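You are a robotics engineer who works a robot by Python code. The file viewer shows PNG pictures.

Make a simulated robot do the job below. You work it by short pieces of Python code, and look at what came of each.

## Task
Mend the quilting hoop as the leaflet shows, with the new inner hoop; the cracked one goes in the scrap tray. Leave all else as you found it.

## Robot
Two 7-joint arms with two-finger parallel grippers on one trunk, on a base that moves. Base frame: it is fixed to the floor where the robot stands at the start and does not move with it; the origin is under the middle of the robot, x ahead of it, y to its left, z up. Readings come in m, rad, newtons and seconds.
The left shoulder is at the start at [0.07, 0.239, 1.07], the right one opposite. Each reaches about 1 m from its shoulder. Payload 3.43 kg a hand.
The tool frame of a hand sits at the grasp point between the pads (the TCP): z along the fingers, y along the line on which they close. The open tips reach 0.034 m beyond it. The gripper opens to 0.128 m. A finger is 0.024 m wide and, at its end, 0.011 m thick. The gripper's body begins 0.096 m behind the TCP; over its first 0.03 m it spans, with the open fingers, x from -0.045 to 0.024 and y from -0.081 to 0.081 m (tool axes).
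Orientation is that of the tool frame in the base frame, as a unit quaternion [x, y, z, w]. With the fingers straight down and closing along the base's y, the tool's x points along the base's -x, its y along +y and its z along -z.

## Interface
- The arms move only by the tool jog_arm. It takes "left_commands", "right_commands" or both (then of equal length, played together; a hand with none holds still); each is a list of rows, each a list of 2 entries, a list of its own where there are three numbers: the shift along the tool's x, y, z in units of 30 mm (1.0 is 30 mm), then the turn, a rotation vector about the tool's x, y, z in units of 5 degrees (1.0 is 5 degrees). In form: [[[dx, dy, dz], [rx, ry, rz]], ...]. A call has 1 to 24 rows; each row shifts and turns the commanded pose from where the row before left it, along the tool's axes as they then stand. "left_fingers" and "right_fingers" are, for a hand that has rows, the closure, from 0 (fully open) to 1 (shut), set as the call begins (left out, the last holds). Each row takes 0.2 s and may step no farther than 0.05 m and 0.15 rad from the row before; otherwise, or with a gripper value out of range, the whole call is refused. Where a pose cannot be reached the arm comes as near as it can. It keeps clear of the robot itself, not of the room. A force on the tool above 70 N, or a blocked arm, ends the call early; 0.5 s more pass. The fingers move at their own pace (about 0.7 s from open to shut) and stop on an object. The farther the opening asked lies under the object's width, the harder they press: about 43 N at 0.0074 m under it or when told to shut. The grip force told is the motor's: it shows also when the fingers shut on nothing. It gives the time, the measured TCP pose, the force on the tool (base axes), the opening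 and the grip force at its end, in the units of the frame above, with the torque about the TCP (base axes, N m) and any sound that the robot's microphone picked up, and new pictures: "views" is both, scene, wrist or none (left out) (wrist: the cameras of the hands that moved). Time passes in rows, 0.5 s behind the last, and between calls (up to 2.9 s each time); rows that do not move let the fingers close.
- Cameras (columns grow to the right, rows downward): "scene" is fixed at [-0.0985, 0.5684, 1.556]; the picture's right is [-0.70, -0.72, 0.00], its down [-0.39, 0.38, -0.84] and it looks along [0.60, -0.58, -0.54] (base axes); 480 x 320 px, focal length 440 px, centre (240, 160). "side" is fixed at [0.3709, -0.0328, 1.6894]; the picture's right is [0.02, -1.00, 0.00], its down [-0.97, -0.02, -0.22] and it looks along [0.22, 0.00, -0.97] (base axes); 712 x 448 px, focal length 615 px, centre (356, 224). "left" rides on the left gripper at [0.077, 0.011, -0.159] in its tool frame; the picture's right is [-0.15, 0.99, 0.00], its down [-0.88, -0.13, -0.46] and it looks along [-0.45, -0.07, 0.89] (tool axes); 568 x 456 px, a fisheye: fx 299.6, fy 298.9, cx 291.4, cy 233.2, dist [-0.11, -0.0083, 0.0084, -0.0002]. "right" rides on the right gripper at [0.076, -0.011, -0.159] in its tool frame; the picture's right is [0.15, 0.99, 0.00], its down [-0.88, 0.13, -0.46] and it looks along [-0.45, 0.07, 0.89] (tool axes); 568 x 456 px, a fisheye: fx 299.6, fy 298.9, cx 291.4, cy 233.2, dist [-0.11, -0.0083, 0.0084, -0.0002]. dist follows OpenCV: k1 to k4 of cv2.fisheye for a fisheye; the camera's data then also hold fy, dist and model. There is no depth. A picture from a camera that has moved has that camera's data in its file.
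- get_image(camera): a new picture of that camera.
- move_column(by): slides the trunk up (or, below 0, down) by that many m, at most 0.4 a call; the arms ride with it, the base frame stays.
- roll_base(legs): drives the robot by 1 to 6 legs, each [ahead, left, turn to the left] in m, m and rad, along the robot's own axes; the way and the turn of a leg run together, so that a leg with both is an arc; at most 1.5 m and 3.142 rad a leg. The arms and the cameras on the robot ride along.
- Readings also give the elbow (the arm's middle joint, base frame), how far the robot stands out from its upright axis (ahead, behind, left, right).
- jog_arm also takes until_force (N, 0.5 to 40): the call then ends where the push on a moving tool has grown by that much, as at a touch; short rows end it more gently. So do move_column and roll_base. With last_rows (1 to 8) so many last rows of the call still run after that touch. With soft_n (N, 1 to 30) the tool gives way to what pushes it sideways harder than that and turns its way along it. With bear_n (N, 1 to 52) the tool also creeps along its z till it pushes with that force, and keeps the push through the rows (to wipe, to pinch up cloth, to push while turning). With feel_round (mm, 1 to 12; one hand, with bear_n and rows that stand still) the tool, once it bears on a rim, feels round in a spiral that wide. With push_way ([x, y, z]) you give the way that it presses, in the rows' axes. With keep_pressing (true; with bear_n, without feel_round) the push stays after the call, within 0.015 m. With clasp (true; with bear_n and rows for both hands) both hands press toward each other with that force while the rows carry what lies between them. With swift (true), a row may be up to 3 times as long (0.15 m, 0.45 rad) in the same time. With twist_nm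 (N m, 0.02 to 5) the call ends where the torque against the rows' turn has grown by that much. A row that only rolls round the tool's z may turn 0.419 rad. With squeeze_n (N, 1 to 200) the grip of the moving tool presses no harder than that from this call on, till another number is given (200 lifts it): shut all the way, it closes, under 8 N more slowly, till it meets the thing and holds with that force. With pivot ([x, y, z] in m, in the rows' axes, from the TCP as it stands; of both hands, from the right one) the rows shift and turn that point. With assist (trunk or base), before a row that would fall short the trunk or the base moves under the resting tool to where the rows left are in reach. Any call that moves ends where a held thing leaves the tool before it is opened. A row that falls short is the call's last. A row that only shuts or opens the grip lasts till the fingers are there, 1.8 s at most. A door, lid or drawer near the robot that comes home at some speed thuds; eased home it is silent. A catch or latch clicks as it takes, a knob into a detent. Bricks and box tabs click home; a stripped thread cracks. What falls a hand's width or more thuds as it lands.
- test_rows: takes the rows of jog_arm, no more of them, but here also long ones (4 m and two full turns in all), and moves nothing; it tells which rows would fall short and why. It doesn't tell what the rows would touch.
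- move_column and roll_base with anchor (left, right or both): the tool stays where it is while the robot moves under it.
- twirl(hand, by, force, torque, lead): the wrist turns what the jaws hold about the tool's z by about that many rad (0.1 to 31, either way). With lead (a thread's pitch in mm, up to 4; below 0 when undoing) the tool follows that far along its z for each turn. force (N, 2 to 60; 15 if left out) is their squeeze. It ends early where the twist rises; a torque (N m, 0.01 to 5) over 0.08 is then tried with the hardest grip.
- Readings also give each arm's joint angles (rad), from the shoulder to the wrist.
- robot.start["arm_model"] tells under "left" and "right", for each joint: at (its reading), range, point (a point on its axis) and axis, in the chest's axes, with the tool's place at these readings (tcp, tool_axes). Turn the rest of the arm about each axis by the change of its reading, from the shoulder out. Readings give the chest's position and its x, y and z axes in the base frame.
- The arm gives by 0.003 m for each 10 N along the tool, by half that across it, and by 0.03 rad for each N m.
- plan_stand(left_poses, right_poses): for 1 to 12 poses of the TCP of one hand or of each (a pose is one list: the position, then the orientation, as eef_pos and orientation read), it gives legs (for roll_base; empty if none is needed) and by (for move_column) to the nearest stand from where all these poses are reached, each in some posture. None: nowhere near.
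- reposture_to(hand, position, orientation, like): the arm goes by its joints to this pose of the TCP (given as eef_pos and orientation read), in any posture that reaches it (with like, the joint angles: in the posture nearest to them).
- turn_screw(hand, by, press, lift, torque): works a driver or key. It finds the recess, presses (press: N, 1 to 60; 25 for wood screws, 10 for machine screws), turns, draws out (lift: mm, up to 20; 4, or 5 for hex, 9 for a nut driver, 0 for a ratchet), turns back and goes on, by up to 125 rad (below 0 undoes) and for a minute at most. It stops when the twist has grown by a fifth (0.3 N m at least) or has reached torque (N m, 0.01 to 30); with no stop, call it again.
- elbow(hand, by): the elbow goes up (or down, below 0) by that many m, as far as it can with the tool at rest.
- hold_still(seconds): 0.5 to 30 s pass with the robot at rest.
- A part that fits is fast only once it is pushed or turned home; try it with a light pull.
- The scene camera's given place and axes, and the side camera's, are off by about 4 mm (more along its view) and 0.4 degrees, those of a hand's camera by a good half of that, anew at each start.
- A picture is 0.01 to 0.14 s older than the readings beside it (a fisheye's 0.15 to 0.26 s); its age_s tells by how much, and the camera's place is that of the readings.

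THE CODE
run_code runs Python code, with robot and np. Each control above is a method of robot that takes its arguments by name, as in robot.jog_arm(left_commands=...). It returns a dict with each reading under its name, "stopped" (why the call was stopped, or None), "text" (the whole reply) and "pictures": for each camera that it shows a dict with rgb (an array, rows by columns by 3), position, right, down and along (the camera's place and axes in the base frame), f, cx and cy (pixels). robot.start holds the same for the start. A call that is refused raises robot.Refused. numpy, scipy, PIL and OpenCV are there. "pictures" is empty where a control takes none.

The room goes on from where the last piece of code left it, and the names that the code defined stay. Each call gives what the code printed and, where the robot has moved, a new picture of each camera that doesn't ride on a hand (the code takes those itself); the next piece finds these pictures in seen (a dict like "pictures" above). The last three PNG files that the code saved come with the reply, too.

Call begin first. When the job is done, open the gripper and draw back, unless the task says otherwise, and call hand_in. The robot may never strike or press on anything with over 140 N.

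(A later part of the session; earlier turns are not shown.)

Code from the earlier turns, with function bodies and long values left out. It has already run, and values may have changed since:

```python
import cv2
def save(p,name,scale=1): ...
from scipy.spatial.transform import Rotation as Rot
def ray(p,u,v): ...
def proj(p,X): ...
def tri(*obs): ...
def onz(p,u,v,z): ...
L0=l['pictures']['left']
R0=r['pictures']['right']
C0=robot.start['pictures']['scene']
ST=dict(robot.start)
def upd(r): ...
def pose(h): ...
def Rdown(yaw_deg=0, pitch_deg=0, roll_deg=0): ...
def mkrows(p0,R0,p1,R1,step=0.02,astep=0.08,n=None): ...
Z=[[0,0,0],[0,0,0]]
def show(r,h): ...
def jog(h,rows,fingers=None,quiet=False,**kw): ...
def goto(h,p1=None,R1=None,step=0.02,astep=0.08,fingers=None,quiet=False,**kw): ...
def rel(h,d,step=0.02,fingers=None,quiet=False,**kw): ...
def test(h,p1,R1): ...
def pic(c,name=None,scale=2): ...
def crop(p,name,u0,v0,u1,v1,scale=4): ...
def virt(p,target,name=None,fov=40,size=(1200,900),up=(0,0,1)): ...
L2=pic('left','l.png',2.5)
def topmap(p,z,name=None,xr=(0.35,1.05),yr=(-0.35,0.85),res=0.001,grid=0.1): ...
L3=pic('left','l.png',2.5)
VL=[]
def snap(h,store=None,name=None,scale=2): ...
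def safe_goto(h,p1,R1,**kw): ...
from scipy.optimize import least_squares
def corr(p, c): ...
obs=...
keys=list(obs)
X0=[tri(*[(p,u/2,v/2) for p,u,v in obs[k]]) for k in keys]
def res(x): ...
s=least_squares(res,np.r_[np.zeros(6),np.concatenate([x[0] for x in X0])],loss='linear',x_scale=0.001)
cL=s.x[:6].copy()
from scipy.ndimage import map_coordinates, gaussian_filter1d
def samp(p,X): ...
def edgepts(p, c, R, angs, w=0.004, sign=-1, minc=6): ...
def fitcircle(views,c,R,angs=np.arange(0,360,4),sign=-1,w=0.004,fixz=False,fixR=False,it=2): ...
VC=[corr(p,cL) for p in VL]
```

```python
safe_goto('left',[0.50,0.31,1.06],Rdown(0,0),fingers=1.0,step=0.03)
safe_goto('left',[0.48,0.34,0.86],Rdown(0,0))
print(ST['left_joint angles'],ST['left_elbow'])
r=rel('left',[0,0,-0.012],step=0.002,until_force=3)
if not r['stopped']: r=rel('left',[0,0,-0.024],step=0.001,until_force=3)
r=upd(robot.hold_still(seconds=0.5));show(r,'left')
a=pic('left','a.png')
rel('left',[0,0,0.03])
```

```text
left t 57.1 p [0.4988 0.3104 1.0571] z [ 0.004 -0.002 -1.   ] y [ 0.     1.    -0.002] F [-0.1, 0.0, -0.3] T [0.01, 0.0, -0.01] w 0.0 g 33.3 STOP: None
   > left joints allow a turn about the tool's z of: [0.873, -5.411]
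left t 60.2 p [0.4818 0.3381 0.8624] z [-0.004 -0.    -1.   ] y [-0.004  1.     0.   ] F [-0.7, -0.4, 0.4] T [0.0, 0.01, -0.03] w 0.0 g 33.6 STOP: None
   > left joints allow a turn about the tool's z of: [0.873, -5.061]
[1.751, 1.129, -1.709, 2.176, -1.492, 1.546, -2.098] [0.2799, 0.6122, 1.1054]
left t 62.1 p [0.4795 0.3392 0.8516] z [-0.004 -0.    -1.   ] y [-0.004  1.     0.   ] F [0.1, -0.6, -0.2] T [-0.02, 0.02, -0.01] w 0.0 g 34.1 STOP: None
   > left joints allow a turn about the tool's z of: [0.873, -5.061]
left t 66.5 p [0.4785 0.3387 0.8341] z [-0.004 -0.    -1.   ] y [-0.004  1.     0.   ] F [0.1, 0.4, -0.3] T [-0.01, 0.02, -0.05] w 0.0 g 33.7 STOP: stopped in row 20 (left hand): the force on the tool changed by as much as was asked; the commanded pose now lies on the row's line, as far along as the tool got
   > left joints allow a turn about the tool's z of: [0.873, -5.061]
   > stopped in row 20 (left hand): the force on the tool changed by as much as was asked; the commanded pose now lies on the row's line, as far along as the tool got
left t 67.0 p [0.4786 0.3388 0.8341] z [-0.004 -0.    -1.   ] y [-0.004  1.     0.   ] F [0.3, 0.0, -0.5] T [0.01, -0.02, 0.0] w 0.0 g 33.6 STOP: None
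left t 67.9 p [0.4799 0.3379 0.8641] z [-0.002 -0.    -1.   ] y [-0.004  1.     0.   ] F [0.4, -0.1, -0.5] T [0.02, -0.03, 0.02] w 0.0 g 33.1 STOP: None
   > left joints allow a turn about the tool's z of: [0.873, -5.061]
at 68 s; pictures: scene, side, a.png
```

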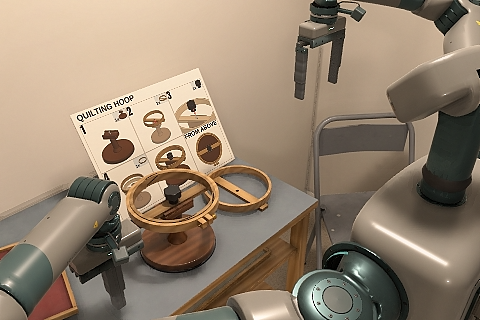

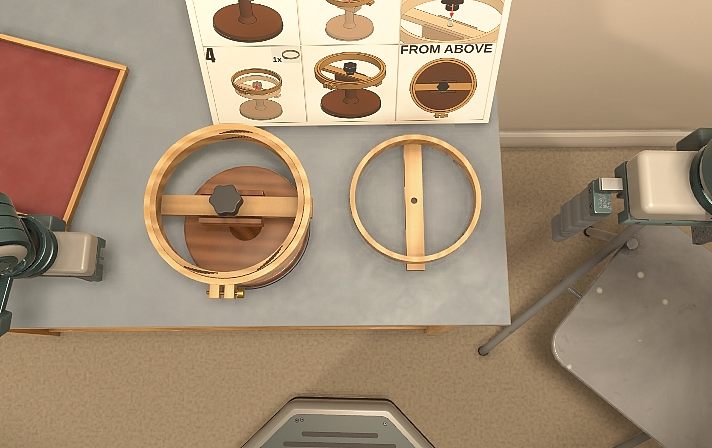

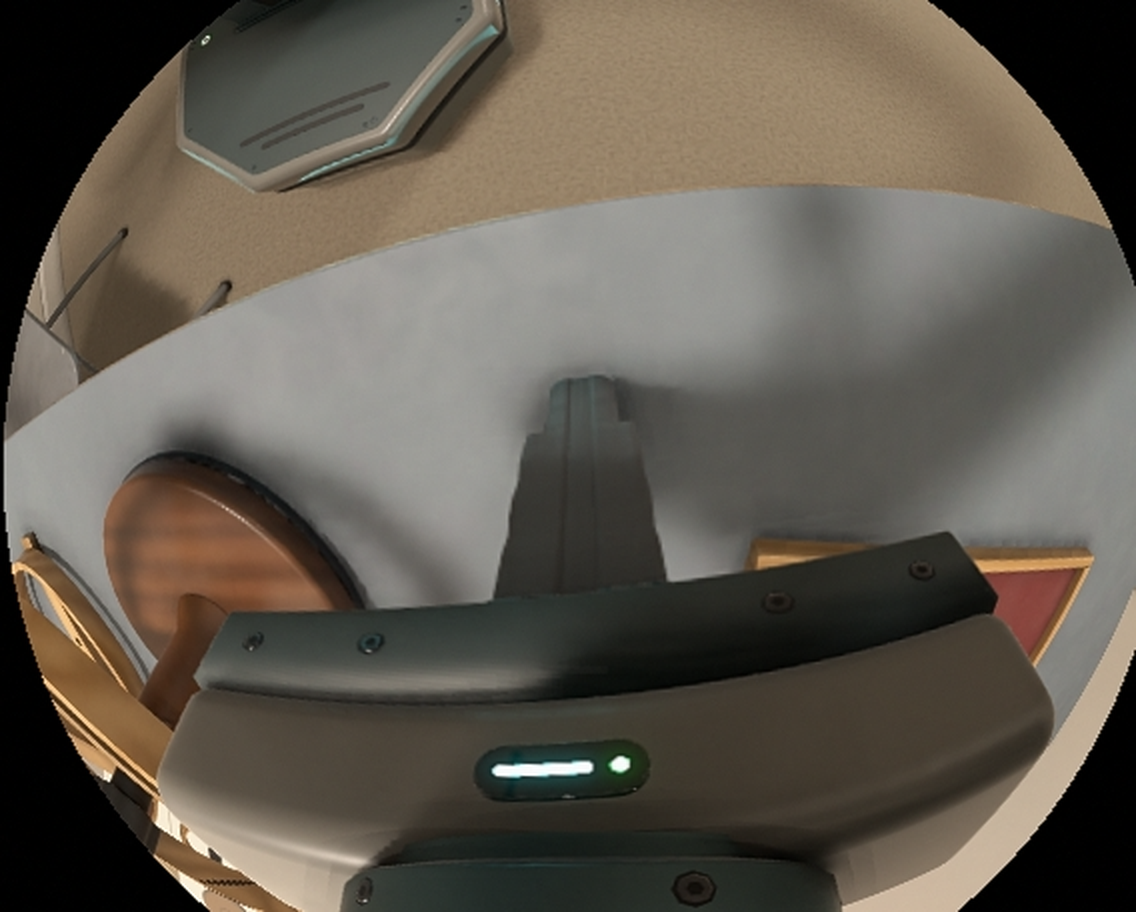

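```python
def fine(h,p1,R1,tol=0.0005,n=3,**kw):
    for i in range(n):
        p,R=pose(h)
        if np.linalg.norm(p-p1)<tol and (R.inv()*R1).magnitude()<0.004: break
        r=goto(h,p1,R1,quiet=True,**kw)
        if r['stopped']: break
    p,R=pose(h); print(h,'fine',p,'rot err deg',np.degrees((R*R1.inv()).as_rotvec()).round(2),'F',ST[h+'_force'],'w',ST[h+'_gripper_width'])
def W(w): return float(np.clip(1-w/0.128,0,1))
def snapL(name=None,scale=2): 
    return corr(snap('left',None,name,scale),cL)
goto('left',[0.46,0.34,1.03],Rdown(0),quiet=True)
safe_goto('left',[0.4385,0.131,1.03],Rdown(0),fingers=W(0.07))
fine('left',np.array([0.4385,0.131,1.0]),Rdown(0))
a=snapL()
V=virt(a,[0.44,0.131,0.95],'a.png',fov=35)
print(ST['left_joint angles'],ST['left_elbow'])
```

```text
left t 73.6 p [0.4395 0.1274 1.0266] z [-0.004 -0.002 -1.   ] y [-0.     1.    -0.002] F [0.0, 0.5, -0.1] T [-0.02, 0.02, 0.0] w 0.07 g 0.0 STOP: None
   > left joints allow a turn about the tool's z of: [1.571, -5.236]
left fine [0.4367 0.1318 1.0012] rot err deg [0.11 0.23 0.11] F [0.3, -0.3, 0.3] w 0.07
[2.021, 0.637, -1.595, 2.199, -1.136, 1.559, -1.585] [0.3986, 0.4666, 1.2257]
at 76 s; pictures: scene, side, a.png
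```

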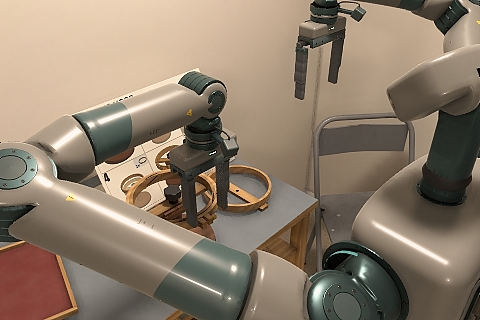

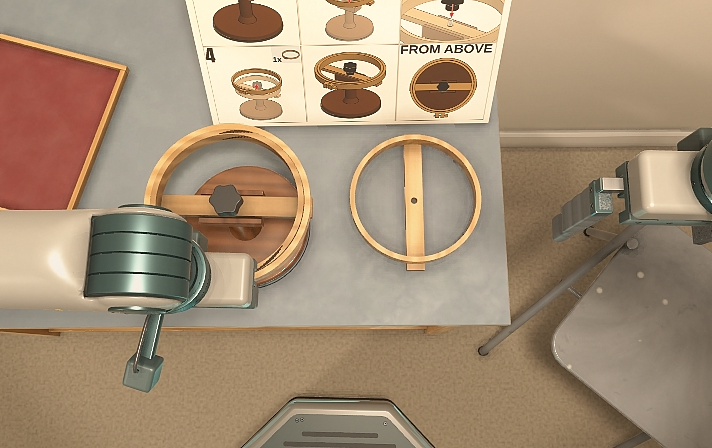

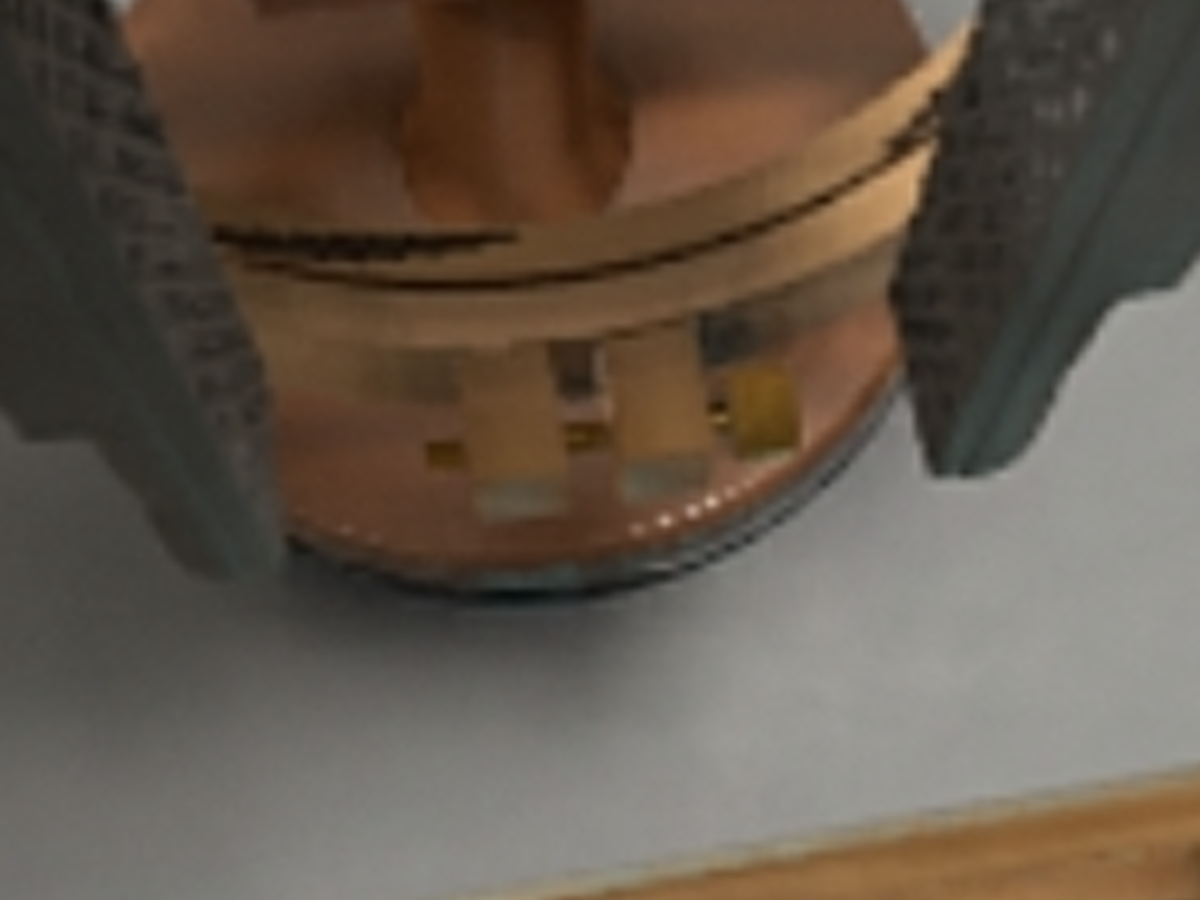

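```python
def shift(a,b,box):
    u0,v0,u1,v1=box
    A=cv2.cvtColor(a['rgb'],cv2.COLOR_RGB2GRAY).astype(np.float32);B=cv2.cvtColor(b['rgb'],cv2.COLOR_RGB2GRAY).astype(np.float32)
    M=np.array([[1,0,u0],[0,1,v0]],np.float32)
    cc,M=cv2.findTransformECC(A[v0:v1,u0:u1],B,M,cv2.MOTION_TRANSLATION,(3,100,1e-6),None,3)
    return M[:,2]-[u0,v0]
a0=snap('left');print(a0['tcp'],a0['position'])
for d in ([0,0,0.002],[0,0,-0.002],[0.001,0,0],[-0.001,0,0],[0,0.001,0],[0,-0.001,0],[0,0,0],[0,0,0]):
    rel('left',d,quiet=True);t1=pose('left')[0]
    b=snap('left')
    print(d,(t1-a0['tcp'])*1000,(b['tcp']-a0['tcp'])*1000,(b['position']-a0['position'])*1000,np.degrees((b['R']*a0['R'].inv()).as_rotvec()).round(2),shift(a0,b,(262,165,322,235)).round(2))
```

```text
[0.4377 0.1324 1.0017] [0.3604 0.1427 1.1602]
[0, 0, 0.002] [ 0.1 -0.7 -0.3] [-0.1 -1.1  0.1] [-1.2 -2.1  2.2] [0. 0. 0.] [-0.14 -0.88]
[0, 0, -0.002] [-1.5 -0.9 -2.5] [-1.6 -1.  -2.7] [-1.5 -2.3 -0.2] [0. 0. 0.] [0.86 0.34]
[0.001, 0, 0] [-1.1 -0.6 -1.9] [-1.  -0.5 -2. ] [0.9 0.7 0.7] [0. 0. 0.] [-0.35 -0.62]
[-0.001, 0, 0] [ 0.5 -0.2 -2.2] [ 0.1 -0.7 -1.8] [-0.9 -0.6  0.8] [0. 0. 0.] [ 0.65 -0.02]
[0, 0.001, 0] [-2.2 -0.9 -1.3] [-2.  -0.2 -1.7] [-1.2  1.3 -0.1] [0. 0. 0.] [-0.75  0.91]
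[0, -0.001, 0] [-0.9 -1.8 -0.7] [-0.9 -1.9 -0.8] [-0.2 -2.1 -0.9] [0. 0. 0.] [ 0.35 -0.18]
[0, 0, 0] [-0.9 -1.9 -0.8] [-0.9 -1.9 -0.8] [-0.2 -2.1 -0.9] [0. 0. 0.] [ 0.34 -0.15]
[0, 0, 0] [-0.9 -1.9 -0.8] [-0.9 -1.9 -0.8] [-0.2 -2.1 -0.9] [0. 0. 0.] [ 0.35 -0.14]
at 85 s; pictures: scene, side
```

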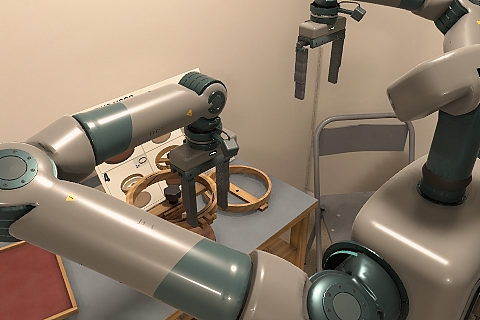

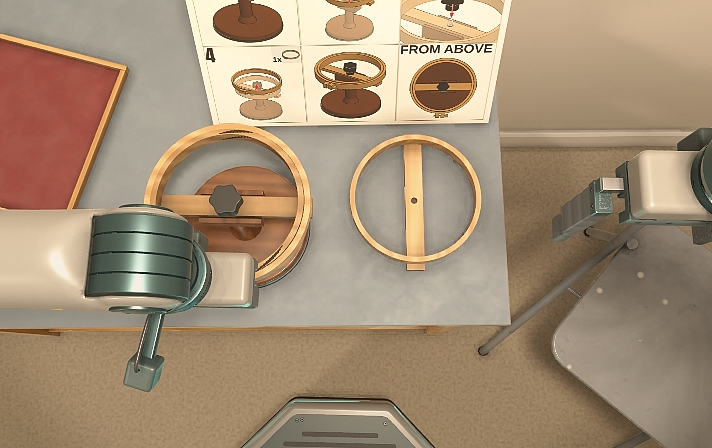

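```python
def rawpose(h): return np.array(ST[h+'_eef_pos'],float),Rot.from_quat(ST[h+'_orientation'])
EST={}
for h in ('left','right'):
    p,R=rawpose(h);EST[h]=dict(p=p,R=R,v=0.8**2,vr=3.**2,last=p.copy(),lastR=R)
EST['left']['p']=a0['tcp']+np.array([-0.9,-0.8,-1.3])/1000;EST['left']['v']=0.35**2
def pose(h): return EST[h]['p'].copy(),EST[h]['R']
def fuse(h,reset=False):
    e=EST[h];p,R=rawpose(h)
    if reset: e['v']=25.
    if np.linalg.norm(p-e['p'])>0.005: e['v']=25.
    if (R*e['R'].inv()).magnitude()>0.016: e['vr']=400.
    if reset or np.linalg.norm(p-e['last'])>0.0004 or e['v']>4:
        k=e['v']/(e['v']+0.8**2);e['p']=e['p']+k*(p-e['p']);e['v']*=1-k
    if (R*e['lastR'].inv()).magnitude()>0.0015 or e['vr']>30:
        k=e['vr']/(e['vr']+3.**2);e['R']=Rot.from_rotvec(k*(R*e['R'].inv()).as_rotvec())*e['R'];e['vr']*=1-k
    e['last']=p.copy();e['lastR']=R
def integ(h,rows):
    e=EST[h];L=0;A=0
    for d,rv in rows:
        e['p']=e['p']+e['R'].apply(np.array(d)*0.03);e['R']=e['R']*Rot.from_rotvec(np.radians(np.array(rv)*5));L+=np.linalg.norm(d)*30;A+=np.linalg.norm(rv)*5
    if L>0 or A>0: e['v']+=0.12**2+(0.002*L)**2+(0.004*A)**2; e['vr']+=(0.003*L)**2+(0.02*A)**2
def show(r,h):
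    p,R=pose(h)
    print(h,'t',r['time_s'],'est',p,'raw',np.array(r[h+'_eef_pos']),'z',R.apply([0,0,1]).round(3),'yaw %.1f'%np.degrees(np.arctan2(-R.apply([0,1,0])[0],R.apply([0,1,0])[1])),'F',r[h+'_force'],'T',r[h+'_ft_torque'],'w',r[h+'_gripper_width'],'g',r[h+'_gripper_force'])
    for ln in r['text'].split('\n'):
        if not any(ln.startswith(k) for k in ('left_','right_','time_s','trunk','robot x','stands','chest','left joints','right joints')): print('   >',ln)
def jog(h,rows,fingers=None,quiet=False,**kw):
    for i in range(0,len(rows),24):
        a={h+'_commands':rows[i:i+24]}
        if fingers is not None: a[h+'_fingers']=fingers
        r=upd(robot.jog_arm(**a,**kw))
        integ(h,rows[i:i+24])
        odd=bool(r['stopped']) or 'out of reach' in r['text'] or any(k in kw for k in('soft_n','bear_n','pivot'))
        fuse(h,odd)
        if r['stopped'] or 'out of reach' in r['text']: quiet=False;break
    if not quiet: show(r,h)
    return r
def hold(h,s=0.5):
    r=upd(robot.hold_still(seconds=s));fuse(h);show(r,h);return r
def mount(views):
    P=np.mean([v['R'].inv().apply(v['position']-v['tcp']) for v in views],0)
    Q=Rot.concatenate([v['R'].inv()*Rot.from_matrix(np.stack([v['right'],v['down'],v['along']],1)) for v in views])
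    print(np.degrees((Q*Q.mean().inv()).as_rotvec()).std(0))
    return P,Q.mean()
mp,mR=mount(VL);print(mp,mR.as_matrix().T)
MOUNT={'left':(np.array([0.077,0.011,-0.159]),mR)}
CAL={'left':cL,'right':np.zeros(6)}
def snap(h,store=None,name=None,scale=2):
    upd(robot.hold_still(seconds=0.5));fuse(h)
    p=pic(h,name,scale); p['tcp'],p['R']=pose(h);p['rawpos']=p['position']
    if h in MOUNT:
        p['position']=p['tcp']+p['R'].apply(MOUNT[h][0]);M=(p['R']*MOUNT[h][1]).as_matrix();p['right'],p['down'],p['along']=M[:,0],M[:,1],M[:,2]
    if store is not None: store.append(p)
    return corr(p,CAL[h])
goto('left',[0.4385,0.131,0.985],Rdown(0),step=0.005)
goto('left',[0.4385,0.131,0.9695],Rdown(0),step=0.002,until_force=4)
a=snap('left');virt(a,[0.44,0.131,0.95],'a.png',fov=35)
print(fitcircle([a],[0.5553,0.1327,0.956],0.103,angs=np.r_[100:170:2,195:260:2],fixz=True,fixR=True))
```

```text
[0.0631 0.1017 0.0573]
[ 0.077   0.0118 -0.16  ] [[-0.146   0.9893 -0.0003]
 [-0.8808 -0.1301 -0.4552]
 [-0.4503 -0.0661  0.8904]]
left t 85.7 est [0.4383 0.1309 0.9848] raw [0.4372 0.1305 0.984 ] z [ 0.002 -0.002 -1.   ] yaw -0.0 F [-0.3, 0.3, -0.7] T [0.01, -0.01, 0.01] w 0.07 g 0.0
left t 88.0 est [0.4384 0.1309 0.9695] raw [0.4382 0.1307 0.9695] z [ 0.001 -0.001 -1.   ] yaw -0.0 F [0.2, 0.4, 0.6] T [-0.05, -0.02, -0.01] w 0.07 g 0.1
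(array([0.5552, 0.1321, 0.956 , 0.103 ]), 13, 0.09)
at 88 s; pictures: scene, side, a.png
```

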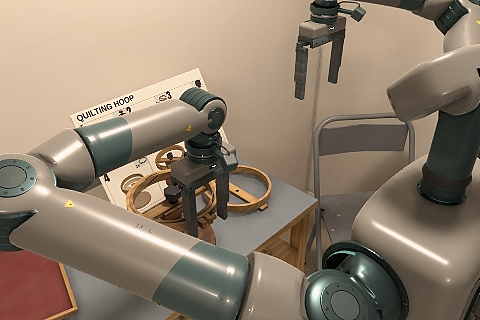

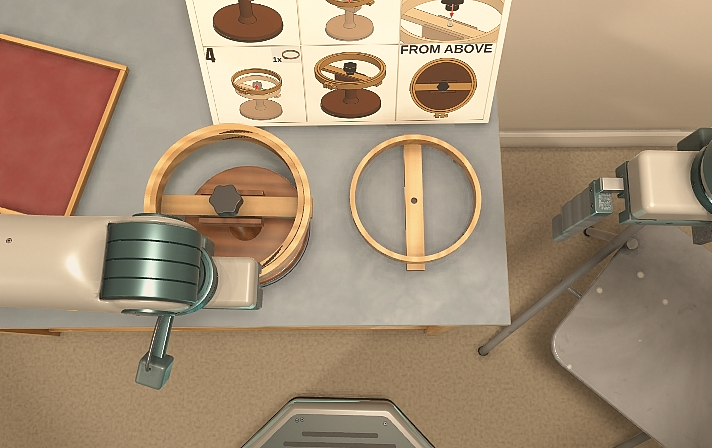

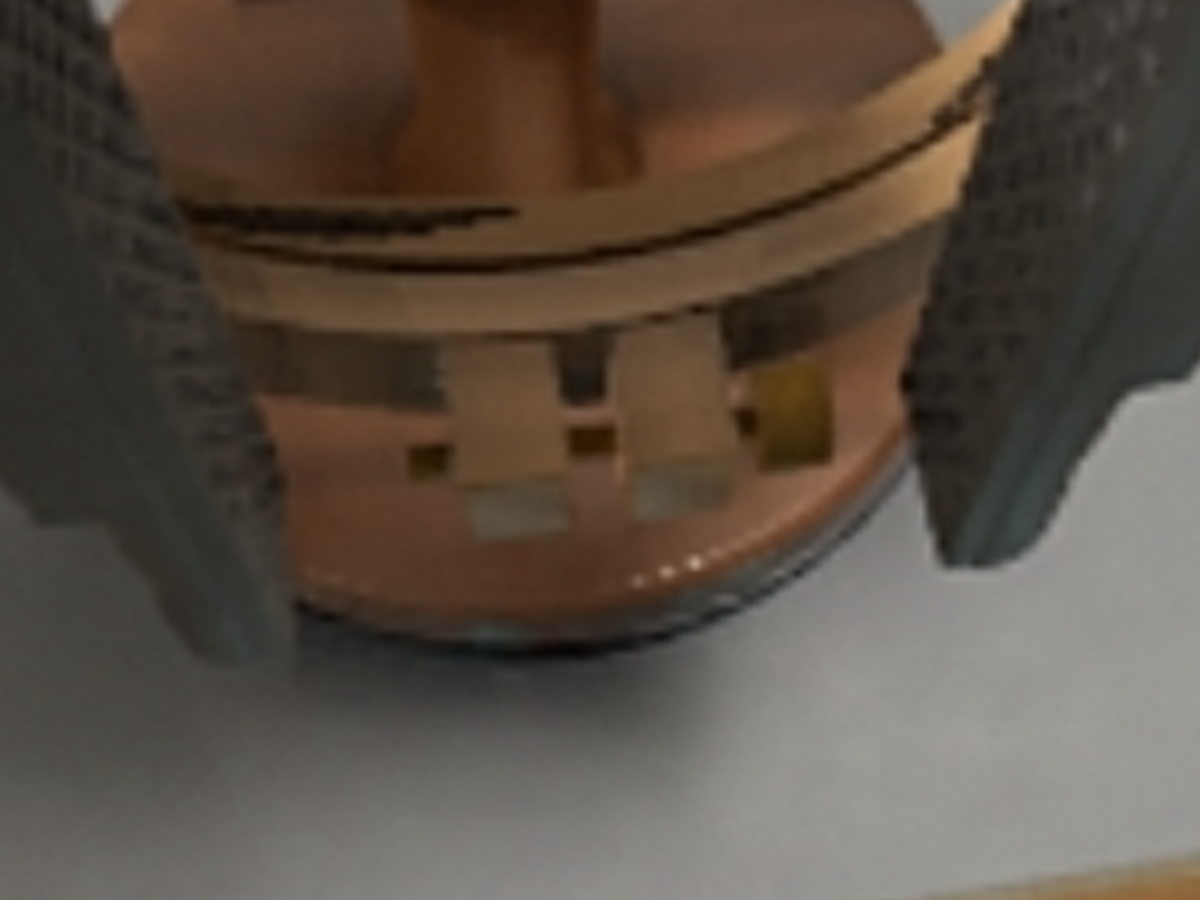

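```python
jog('left',[Z]*3,fingers=W(0.050))
jog('left',[Z]*8,fingers=1.0,squeeze_n=6)
hold('left',1.0)
a=snap('left');virt(a,[0.44,0.131,0.95],'a.png',fov=35);
```

```text
left t 89.4 est [0.4384 0.1309 0.9695] raw [0.4385 0.1307 0.9696] z [ 0.002 -0.001 -1.   ] yaw -0.0 F [1.1, 0.7, -1.3] T [0.01, -0.03, -0.05] w 0.0498 g 0.1
left t 91.6 est [0.4384 0.1309 0.9696] raw [0.4382 0.1303 0.9699] z [ 0.001 -0.001 -1.   ] yaw 0.0 F [0.1, -0.1, 0.7] T [-0.02, -0.02, 0.04] w 0.0457 g 7.3
left t 92.6 est [0.4384 0.1309 0.9696] raw [0.4382 0.1303 0.9699] z [ 0.001 -0.001 -1.   ] yaw 0.1 F [-0.1, 0.0, 0.1] T [0.02, 0.02, 0.01] w 0.0457 g 7.3
at 93 s; pictures: scene, side, a.png
```

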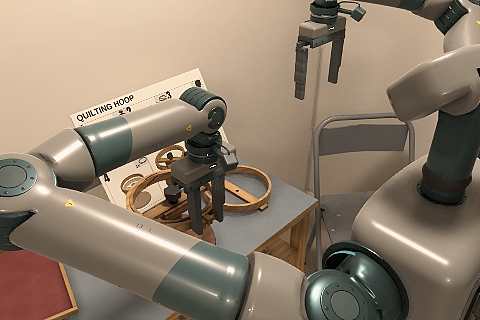

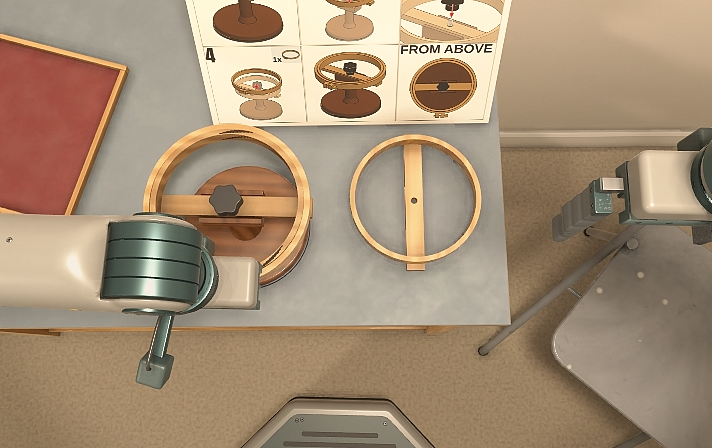

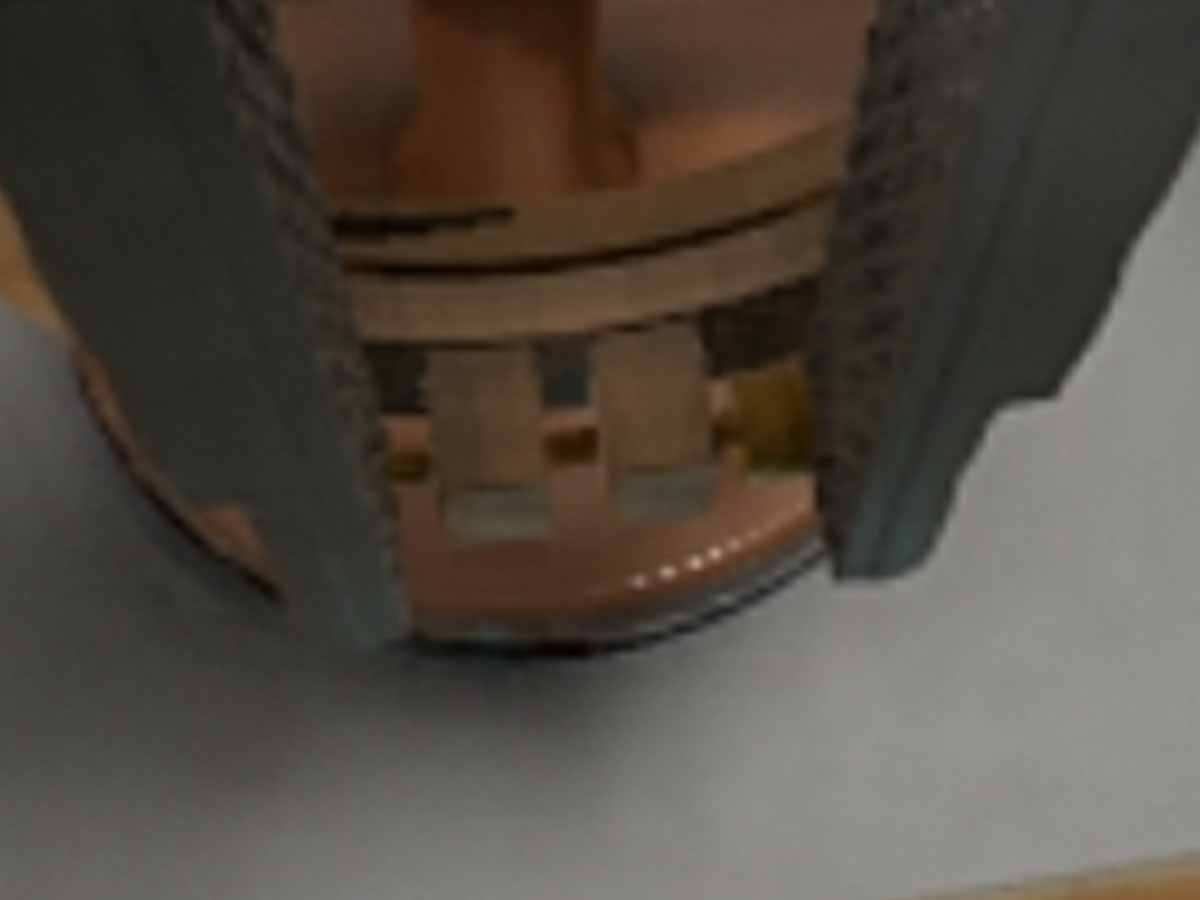

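```python
for tg in ([[0.55,-0.16,1.05],Rdown(80,50)],[[0.55,-0.16,1.05],Rdown(60,45)],[[0.55,-0.16,1.05],Rdown(90,30)],[[0.5553,0.1327,0.985],Rdown(90,0)],[[0.5553,0.1327,0.985],Rdown(0,0)]):
    test('right',*tg)
print(ST['right_joint angles'],ST['right_elbow'])
```

```text
right hand would fall short: row 8, 9, 10 (row 8: joint 1, 7 at its end (1 is at the shoulder); short by 0.017 m and 0.192 rad; another posture of the arm reaches the last pose; with assist the robot looks for a place from which the rows are in reach)
every row is in reach
right hand would fall short: row 7, 8, 9, 10 (row 7: joint 1, 7 at its end (1 is at the shoulder); short by 0.011 m and 0.122 rad; another posture of the arm reaches the last pose; with assist the robot looks for a place from which the rows are in reach)
right hand would fall short: row 4, 5, 6, 7, 8, 9, 10 (row 4: joint 2 at its end (1 is at the shoulder); short by 0.01 m and 0.035 rad; another posture of the arm reaches the last pose; with assist the robot looks for a place from which the rows are in reach)
right hand would fall short: row 4, 5, 6, 7, 8, 9, 10 (row 4: joint 2 at its end (1 is at the shoulder); short by 0.01 m and 0.0 rad; the last pose is in reach with the trunk moved by 0.05 m; with assist the robot looks for a place from which the rows are in reach)
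[-0.75, 2.264, 1.253, 1.848, -0.997, 1.749, -2.204] [0.2837, -0.55, 1.2843]
at 93 s; pictures: scene, side
```

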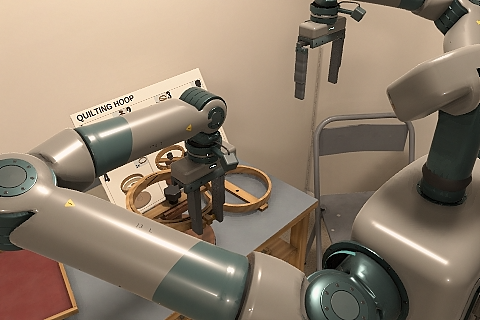

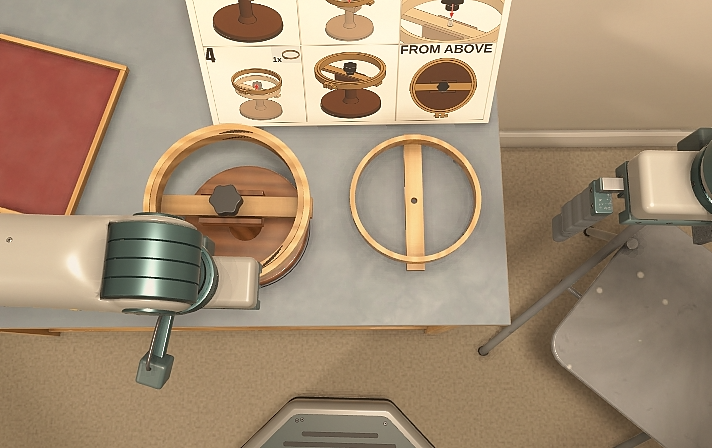

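```python
AM=robot.start['arm_model']
def fk(h,q,pts=False):
    m=AM[h];R=np.eye(3);t=np.zeros(3);P=[]
    for i in range(7):
        a=np.array(m['axis'][i]);a=a/np.linalg.norm(a);p=np.array(m['point'][i])
        P.append(R@p+t)
        Ri=Rot.from_rotvec(a*(q[i]-m['at'][i])).as_matrix()
        t=t+R@(p-Ri@p);R=R@Ri
    C=np.array(ST['chest axes']).T;c=np.array(ST['chest position'])
    p=C@(R@np.array(m['tcp'])+t)+c;Rt=Rot.from_matrix(C@R@np.array(m['tool_axes']).T)
    if pts: return p,Rt,np.array(P)@C.T+c
    return p,Rt
for h in('left','right'):
    p,R=fk(h,ST[h+'_joint angles']);print(p,pose(h)[0])
def iks(h,p,R,n=25,seed=0):
    lo,hi=np.array(AM[h]['range']).T;rng=np.random.default_rng(seed);out=[]
    mid=(lo+hi)/2;half=(hi-lo)/2
    for k in range(n):
        q0=rng.uniform(lo+.1,hi-.1)
        def f(q):
            a,b=fk(h,q);return np.r_[(a-p)*100,(b*R.inv()).as_rotvec()*30,0.5*((q-mid)/half)**3]
        s=least_squares(f,q0,bounds=(lo,hi),max_nfev=60)
        if np.linalg.norm(s.fun[:6])<0.3 and not any(np.abs(s.x-o).max()<0.3 for o in out): out.append(s.x)
    for q in out: print(q.round(2),'margin %.2f'%np.minimum(q-lo,hi-q).min(),'elbow',fk(h,q,True)[2][3].round(2))
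    return out
print('knob yaw0');_=iks('right',np.array([0.5553,0.1327,0.985]),Rdown(0))
print('knob yaw90');_=iks('right',np.array([0.5553,0.1327,0.985]),Rdown(90))
print('watch');_=iks('right',np.array([0.55,-0.10,1.0]),Rdown(80,60))
print(ST['chest position'])
```

```text
[0.4356 0.1314 0.9738] [0.4384 0.1309 0.9696]
[ 0.4979 -0.3003  1.1267] [ 0.5001 -0.3007  1.123 ]
knob yaw0
[ 1.93 -0.03 -1.66  1.41  1.94 -1.53  1.41] margin 0.37 elbow [ 0.47 -0.19  1.22]
[ 1.98 -0.03 -1.72  1.41 -1.14  1.48 -1.75] margin 0.37 elbow [ 0.47 -0.19  1.24]
knob yaw90
[ 2.15 -0.08 -1.98  1.41 -0.9   1.29  2.84] margin 0.16 elbow [ 0.43 -0.17  1.3 ]
[ 1.93 -0.03 -1.66  1.41  1.94 -1.54 -0.16] margin 0.37 elbow [ 0.47 -0.19  1.22]
watch
[ 1.89  0.99 -1.85  2.08 -0.83  0.53  2.44] margin 0.43 elbow [ 0.32 -0.58  1.15]
[ 2.37 -0.39  2.57  2.08 -1.54 -1.7  -2.68] margin 0.00 elbow [ 0.37 -0.09  1.34]
[-0.83  2.34  0.67  2.08  0.11  0.37  1.57] margin 0.23 elbow [ 0.32 -0.53  1.27]
[ 2.37 -0.39  2.57  2.08  1.6   1.7   0.46] margin 0.00 elbow [ 0.37 -0.09  1.34]
[ 2.37  0.75 -2.57  2.08 -2.79 -0.39 -1.8 ] margin 0.00 elbow [ 0.32 -0.52  1.29]
[ 1.11  0.87 -0.81  2.08  1.81 -1.05 -0.32] margin 0.43 elbow [ 0.35 -0.55  0.96]
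[-1.08  2.2   1.05  2.08  2.55 -0.44 -0.92] margin 0.07 elbow [ 0.32 -0.57  1.19]
[0.0045, -0.0007, 1.0729]
at 93 s; pictures: none, as the robot has not moved
```

```python
jog('left',[Z]*3,fingers=W(0.06))
sol=iks('right',np.array([0.50,-0.30,1.15]),Rdown(0),n=20)
q0=np.array(ST['right_joint angles'])
for q in sol:
    if q[0]>1.5 and q[5]>0:
        for t in np.linspace(0,1,7):
            p,R,P=fk('right',q0+(q-q0)*t,True);print(p.round(2),'elbow',P[3].round(2),'wrist',P[5].round(2))
```

```text
left t 94.1 est [0.4384 0.1308 0.9696] raw [0.4387 0.1305 0.9697] z [ 0.001 -0.001 -1.   ] yaw 0.1 F [0.3, -0.1, -0.1] T [-0.01, -0.01, -0.01] w 0.0597 g 0.1
[ 2.77 -0.4   2.46  1.79 -2.59 -1.33 -0.73] margin 0.00 elbow [ 0.24 -0.09  1.44]
[-0.52  2.36  0.95  1.79 -0.87  1.63 -2.34] margin 0.21 elbow [ 0.25 -0.52  1.34]
[ 2.36  0.86 -1.81  1.79 -0.99  1.83 -2.2 ] margin 0.18 elbow [ 0.29 -0.54  1.28]
[ 2.36  0.86 -1.81  1.79  2.15 -1.83  0.94] margin 0.18 elbow [ 0.29 -0.54  1.28]
[-0.52  2.36  0.95  1.79  2.27 -1.63  0.8 ] margin 0.21 elbow [ 0.25 -0.52  1.34]
[ 2.77 -0.4   2.46  1.79  0.55  1.33  2.41] margin 0.00 elbow [ 0.24 -0.09  1.44]
[ 0.5  -0.3   1.13] elbow [ 0.28 -0.55  1.28] wrist [ 0.5  -0.3   1.36]
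[ 0.44 -0.45  1.15] elbow [ 0.14 -0.61  1.27] wrist [ 0.42 -0.46  1.39]
[ 0.4  -0.52  1.11] elbow [ 0.07 -0.66  1.18] wrist [ 0.37 -0.58  1.33]
[ 0.42 -0.51  1.05] elbow [ 0.1  -0.67  1.09] wrist [ 0.39 -0.62  1.26]
[ 0.47 -0.42  1.04] elbow [ 0.2  -0.65  1.07] wrist [ 0.47 -0.55  1.24]
[ 0.5  -0.33  1.08] elbow [ 0.28 -0.61  1.14] wrist [ 0.52 -0.42  1.3 ]
[ 0.5  -0.3   1.15] elbow [ 0.29 -0.54  1.28] wrist [ 0.5  -0.3   1.39]
[ 0.5  -0.3   1.13] elbow [ 0.28 -0.55  1.28] wrist [ 0.5  -0.3   1.36]
[ 0.31 -0.38  1.36] elbow [ 0.1  -0.65  1.21] wrist [ 0.18 -0.51  1.5 ]
[ 0.03 -0.47  1.36] elbow [ 0.09 -0.67  1.03] wrist [-0.08 -0.68  1.32]
[-0.09 -0.55  1.13] elbow [ 0.26 -0.6   0.94] wrist [-0.03 -0.75  1.02]
[ 0.07 -0.57  0.91] elbow [ 0.44 -0.47  1.07] wrist [ 0.26 -0.7   0.91]
[ 0.35 -0.48  0.93] elbow [ 0.43 -0.28  1.3 ] wrist [ 0.51 -0.54  1.1 ]
[ 0.5  -0.3   1.15] elbow [ 0.24 -0.09  1.44] wrist [ 0.5  -0.3   1.39]
at 94 s; pictures: scene, side
```

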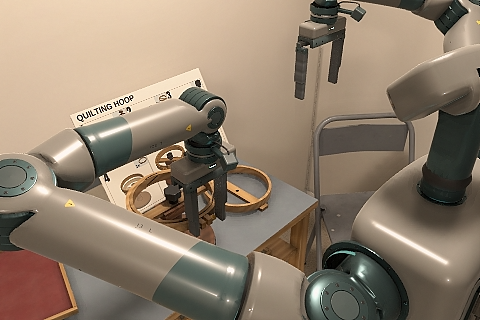

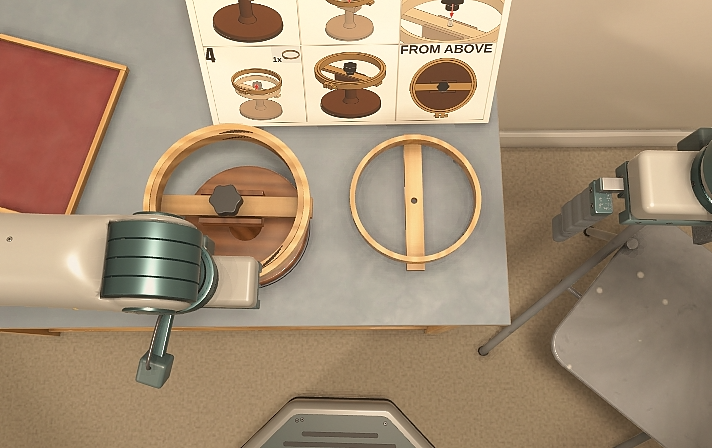

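```python
print('chair top',tri((C0,322,121),(R0,53,165)), tri((C0,408,118),(R0,52,143)))
def repost(h,p,R,like=None):
    kw={} if like is None else dict(like=list(map(float,like)))
    r=upd(robot.reposture_to(hand=h,position=list(map(float,p)),orientation=list(map(float,R.as_quat())),**kw))
    EST[h].update(p=np.array(p,float),R=R,v=1.,vr=9.);fuse(h);show(r,h);print(ST[h+'_joint angles'],ST[h+'_elbow'])
repost('right',[0.5,-0.3,1.15],Rdown(0),[2.36,0.86,-1.81,1.79,-0.99,1.83,-2.2])
test('right',[0.55,-0.12,1.02],Rdown(80,60))
print(ST['left_eef_pos'],ST['chest position'])
```

```text
chair top (array([ 0.4696, -0.4121,  1.0623]), [0.1126, 0.1126]) (array([ 0.4747, -0.8162,  0.843 ]), [0.0062, 0.0062])
Traceback (most recent call last):
  File "code21", line 7, in <module>
    repost('right',[0.5,-0.3,1.15],Rdown(0),[2.36,0.86,-1.81,1.79,-0.99,1.83,-2.2])
    ~~~~~~^^^^^^^^^^^^^^^^^^^^^^^^^^^^^^^^^^^^^^^^^^^^^^^^^^^^^^^^^^^^^^^^^^^^^^^^^
  File "code21", line 5, in repost
    r=upd(robot.reposture_to(hand=h,position=list(map(float,p)),orientation=list(map(float,R.as_quat())),**kw))
          ~~~~~~~~~~~~~~~~~~^^^^^^^^^^^^^^^^^^^^^^^^^^^^^^^^^^^^^^^^^^^^^^^^^^^^^^^^^^^^^^^^^^^^^^^^^^^^^^^^^^
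Refused: it found no way there; nothing moved
at 94 s; pictures: scene, side
```

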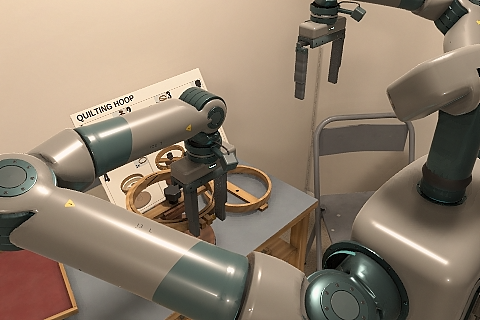

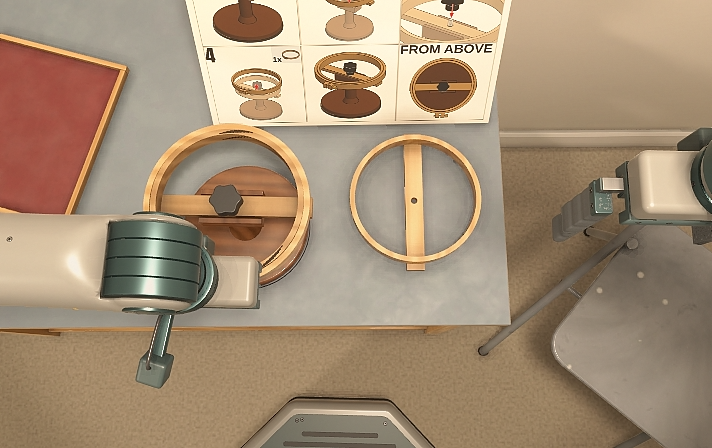

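```python
def iknear(h,p,R,q0,w=0.3):
    lo,hi=np.array(AM[h]['range']).T;q0=np.clip(q0,lo+.01,hi-.01)
    def f(q):
        a,b=fk(h,q);return np.r_[(a-p)*100,(b*R.inv()).as_rotvec()*30,w*(q-q0)]
    return least_squares(f,q0,bounds=(lo,hi)).x
P_=np.array([0.42,-0.52,1.15])
test('right',P_,Rdown(0))
qa=iknear('right',P_,Rdown(0),np.array(ST['right_joint angles']));qb=iknear('right',P_,Rdown(0),np.array([2.36,1.3,-1.81,1.79,-0.99,1.83,-2.2]))
print(qa,qb)
for t in np.linspace(0,1,7):
    p,R,P=fk('right',qa+(qb-qa)*t,True);print(p.round(2),'elbow',P[3].round(2),'wrist',P[5].round(2))
```

```text
every row is in reach
[-0.302   1.9231  0.8625  1.7448 -1.1027  2.0071 -2.6588] [ 2.8399  1.2187 -2.2794  1.7448 -1.1026  2.0071 -2.6589]
[ 0.42 -0.52  1.15] elbow [ 0.14 -0.63  1.23] wrist [ 0.42 -0.52  1.39]
[ 0.37 -0.58  1.12] elbow [ 0.08 -0.65  1.19] wrist [ 0.36 -0.6   1.36]
[ 0.36 -0.59  1.08] elbow [ 0.06 -0.67  1.13] wrist [ 0.35 -0.65  1.3 ]
[ 0.39 -0.56  1.05] elbow [ 0.1  -0.67  1.09] wrist [ 0.38 -0.64  1.27]
[ 0.42 -0.53  1.06] elbow [ 0.15 -0.66  1.1 ] wrist [ 0.43 -0.6   1.28]
[ 0.44 -0.5   1.09] elbow [ 0.17 -0.65  1.16] wrist [ 0.45 -0.55  1.33]
[ 0.42 -0.52  1.15] elbow [ 0.14 -0.63  1.23] wrist [ 0.42 -0.52  1.39]
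at 94 s; pictures: scene, side
```

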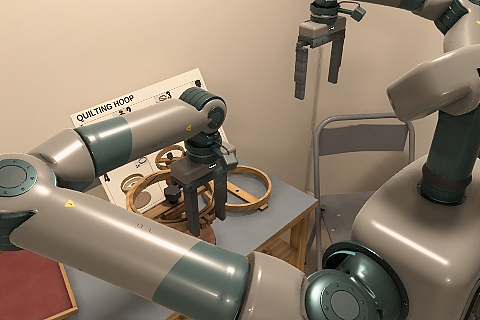

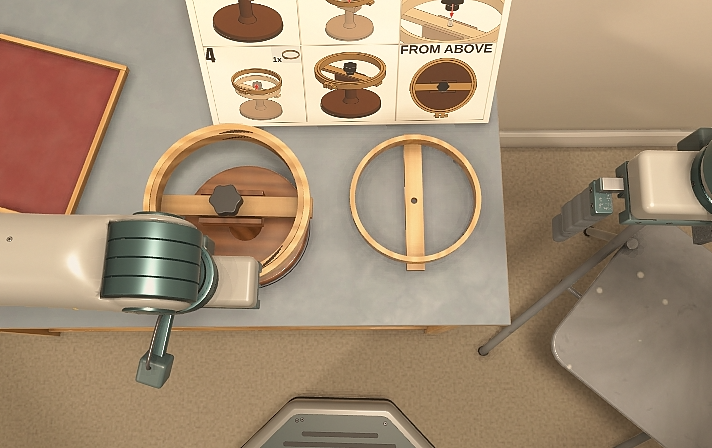

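```python
q0=np.array(ST['right_joint angles']);q1=iknear('right',np.array([0.5,-0.3,1.13]),Rdown(0),np.array([2.3,0.86,-1.75,1.8,-0.99,1.83,-2.2]))
for t in (0.25,0.5,0.75,1.0):
    q=q0+(q1-q0)*t;q[3]=q[3]
    p,R=fk('right',q);print(t,p)
    repost('right',p,R,q)
print(ST['left_eef_pos'],ST['chest position'])
```

```text
0.25 [ 0.4161 -0.4968  1.1357]
right t 97.8 est [ 0.4166 -0.497   1.1361] raw [ 0.417  -0.4972  1.1364] z [ 0.119  0.125 -0.985] yaw -26.9 F [-0.1, 0.0, -0.3] T [0.0, 0.0, -0.01] w 0.1278 g 0.1
[0.019, 1.923, 0.506, 1.843, -0.997, 1.775, -2.194] [0.0961, -0.6372, 1.2326]
0.5 [ 0.4145 -0.5066  1.0451]
right t 101.6 est [ 0.4151 -0.5064  1.0447] raw [ 0.4155 -0.5063  1.0444] z [ 0.117  0.442 -0.889] yaw -30.5 F [0.4, -0.1, 0.3] T [-0.03, 0.07, -0.03] w 0.1278 g 0.0
[0.592, 1.59, -0.073, 1.843, -1.0, 1.775, -2.187] [0.0966, -0.664, 1.0924]
0.75 [ 0.4835 -0.3794  1.0443]
right t 105.3 est [ 0.4838 -0.3796  1.0448] raw [ 0.484  -0.3797  1.0452] z [-0.039  0.459 -0.887] yaw -11.4 F [-0.2, 0.1, -0.9] T [-0.01, -0.04, 0.02] w 0.1278 g 0.0
[1.429, 1.216, -0.874, 1.85, -1.038, 1.831, -2.155] [0.2448, -0.6316, 1.0729]
1.0 [ 0.4981 -0.2998  1.1361]
right t 108.7 est [ 0.4977 -0.2999  1.1368] raw [ 0.4974 -0.2999  1.1372] z [-0.003  0.003 -1.   ] yaw 0.1 F [-0.1, 0.4, -0.6] T [0.01, 0.04, 0.01] w 0.1278 g 0.1
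[2.44, 0.864, -1.941, 1.838, -0.965, 1.733, -2.222] [0.2739, -0.5454, 1.3023]
[0.4384, 0.1314, 0.9703] [0.0042, -0.0005, 1.0782]
at 109 s; pictures: scene, side
```

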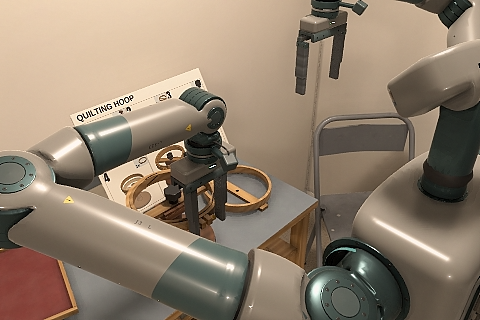

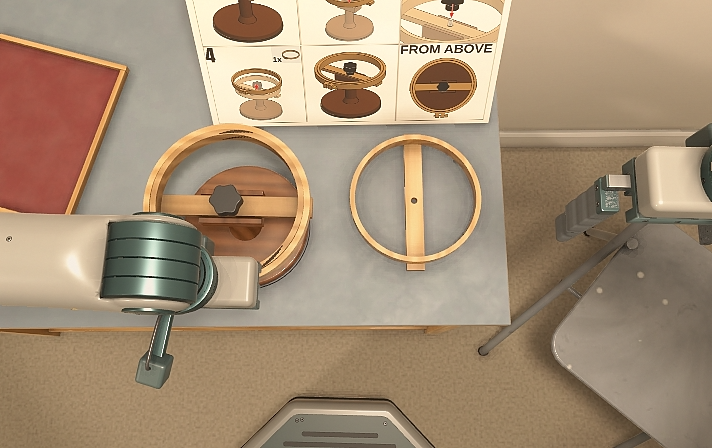

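```python
def Rz(d): return Rot.from_euler('z',d,degrees=True)
for p_,R_ in (([0.55,-0.10,1.03],Rdown(60,60)),([0.55,-0.10,1.03],Rdown(80,65)),([0.55,-0.10,1.0],Rdown(85,80)*Rz(-90)),([0.55,-0.10,1.0],Rdown(85,80)*Rz(90))):
    print(R_.apply([0.077,0,-0.159])+p_);test('right',p_,R_)
```

```text
[ 0.4619 -0.2526  1.0428]
every row is in reach
[ 0.5193 -0.274   1.0274]
right hand would fall short: row 9, 10 (row 9: joint 7 at its end (1 is at the shoulder); short by 0.021 m and 0.157 rad; another posture of the arm reaches the last pose; with assist the robot looks for a place from which the rows are in reach)
[ 0.6131 -0.2627  1.0276]
right hand would fall short: row 9, 10 (row 9: joint 5, 7 at its end (1 is at the shoulder); short by 0.02 m and 0.244 rad; another posture of the arm reaches the last pose; with assist the robot looks for a place from which the rows are in reach)
[ 0.4596 -0.2493  1.0276]
every row is in reach
at 109 s; pictures: scene, side
```

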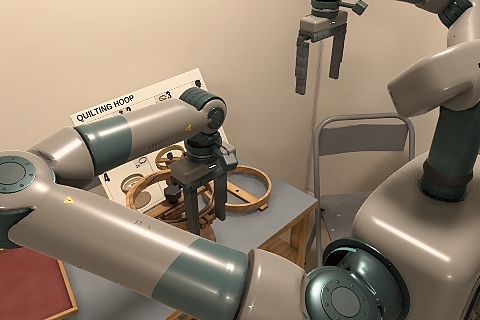

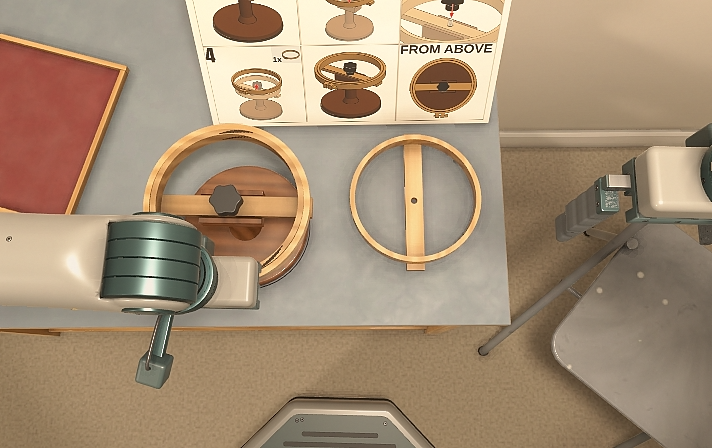

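```python
VR=[]
RW=Rdown(88,84)*Rz(90)
safe_goto('right',[0.57,-0.14,1.04],RW)
print(ST['right_joint angles'],ST['right_elbow'])
safe_goto('right',[0.59,-0.08,0.965],RW)
print(ST['right_joint angles'],ST['right_elbow'])
b0=snap('right',VR,'b.png');virt(b0,[0.54,0.133,0.94],'a.png',fov=48,size=(1400,800));
```

```text
right t 113.0 est [ 0.5706 -0.1392  1.0394] raw [ 0.5711 -0.1385  1.0388] z [ 0.039  0.994 -0.106] yaw -1.3 F [0.3, -0.6, -0.6] T [-0.03, 0.03, -0.02] w 0.1278 g 0.0
[1.438, 1.059, -1.398, 1.894, -0.291, 0.724, -2.913] [0.3066, -0.5952, 1.0431]
right t 114.7 est [ 0.5903 -0.0807  0.9647] raw [ 0.5909 -0.082   0.9643] z [ 0.034  0.994 -0.105] yaw -1.2 F [0.4, 0.7, -0.2] T [0.0, 0.0, -0.03] w 0.1278 g 0.1
[1.119, 0.883, -1.141, 1.838, -0.59, 0.703, -2.803] [0.3395, -0.551, 0.9544]
at 115 s; pictures: scene, side, b.png, a.png
```

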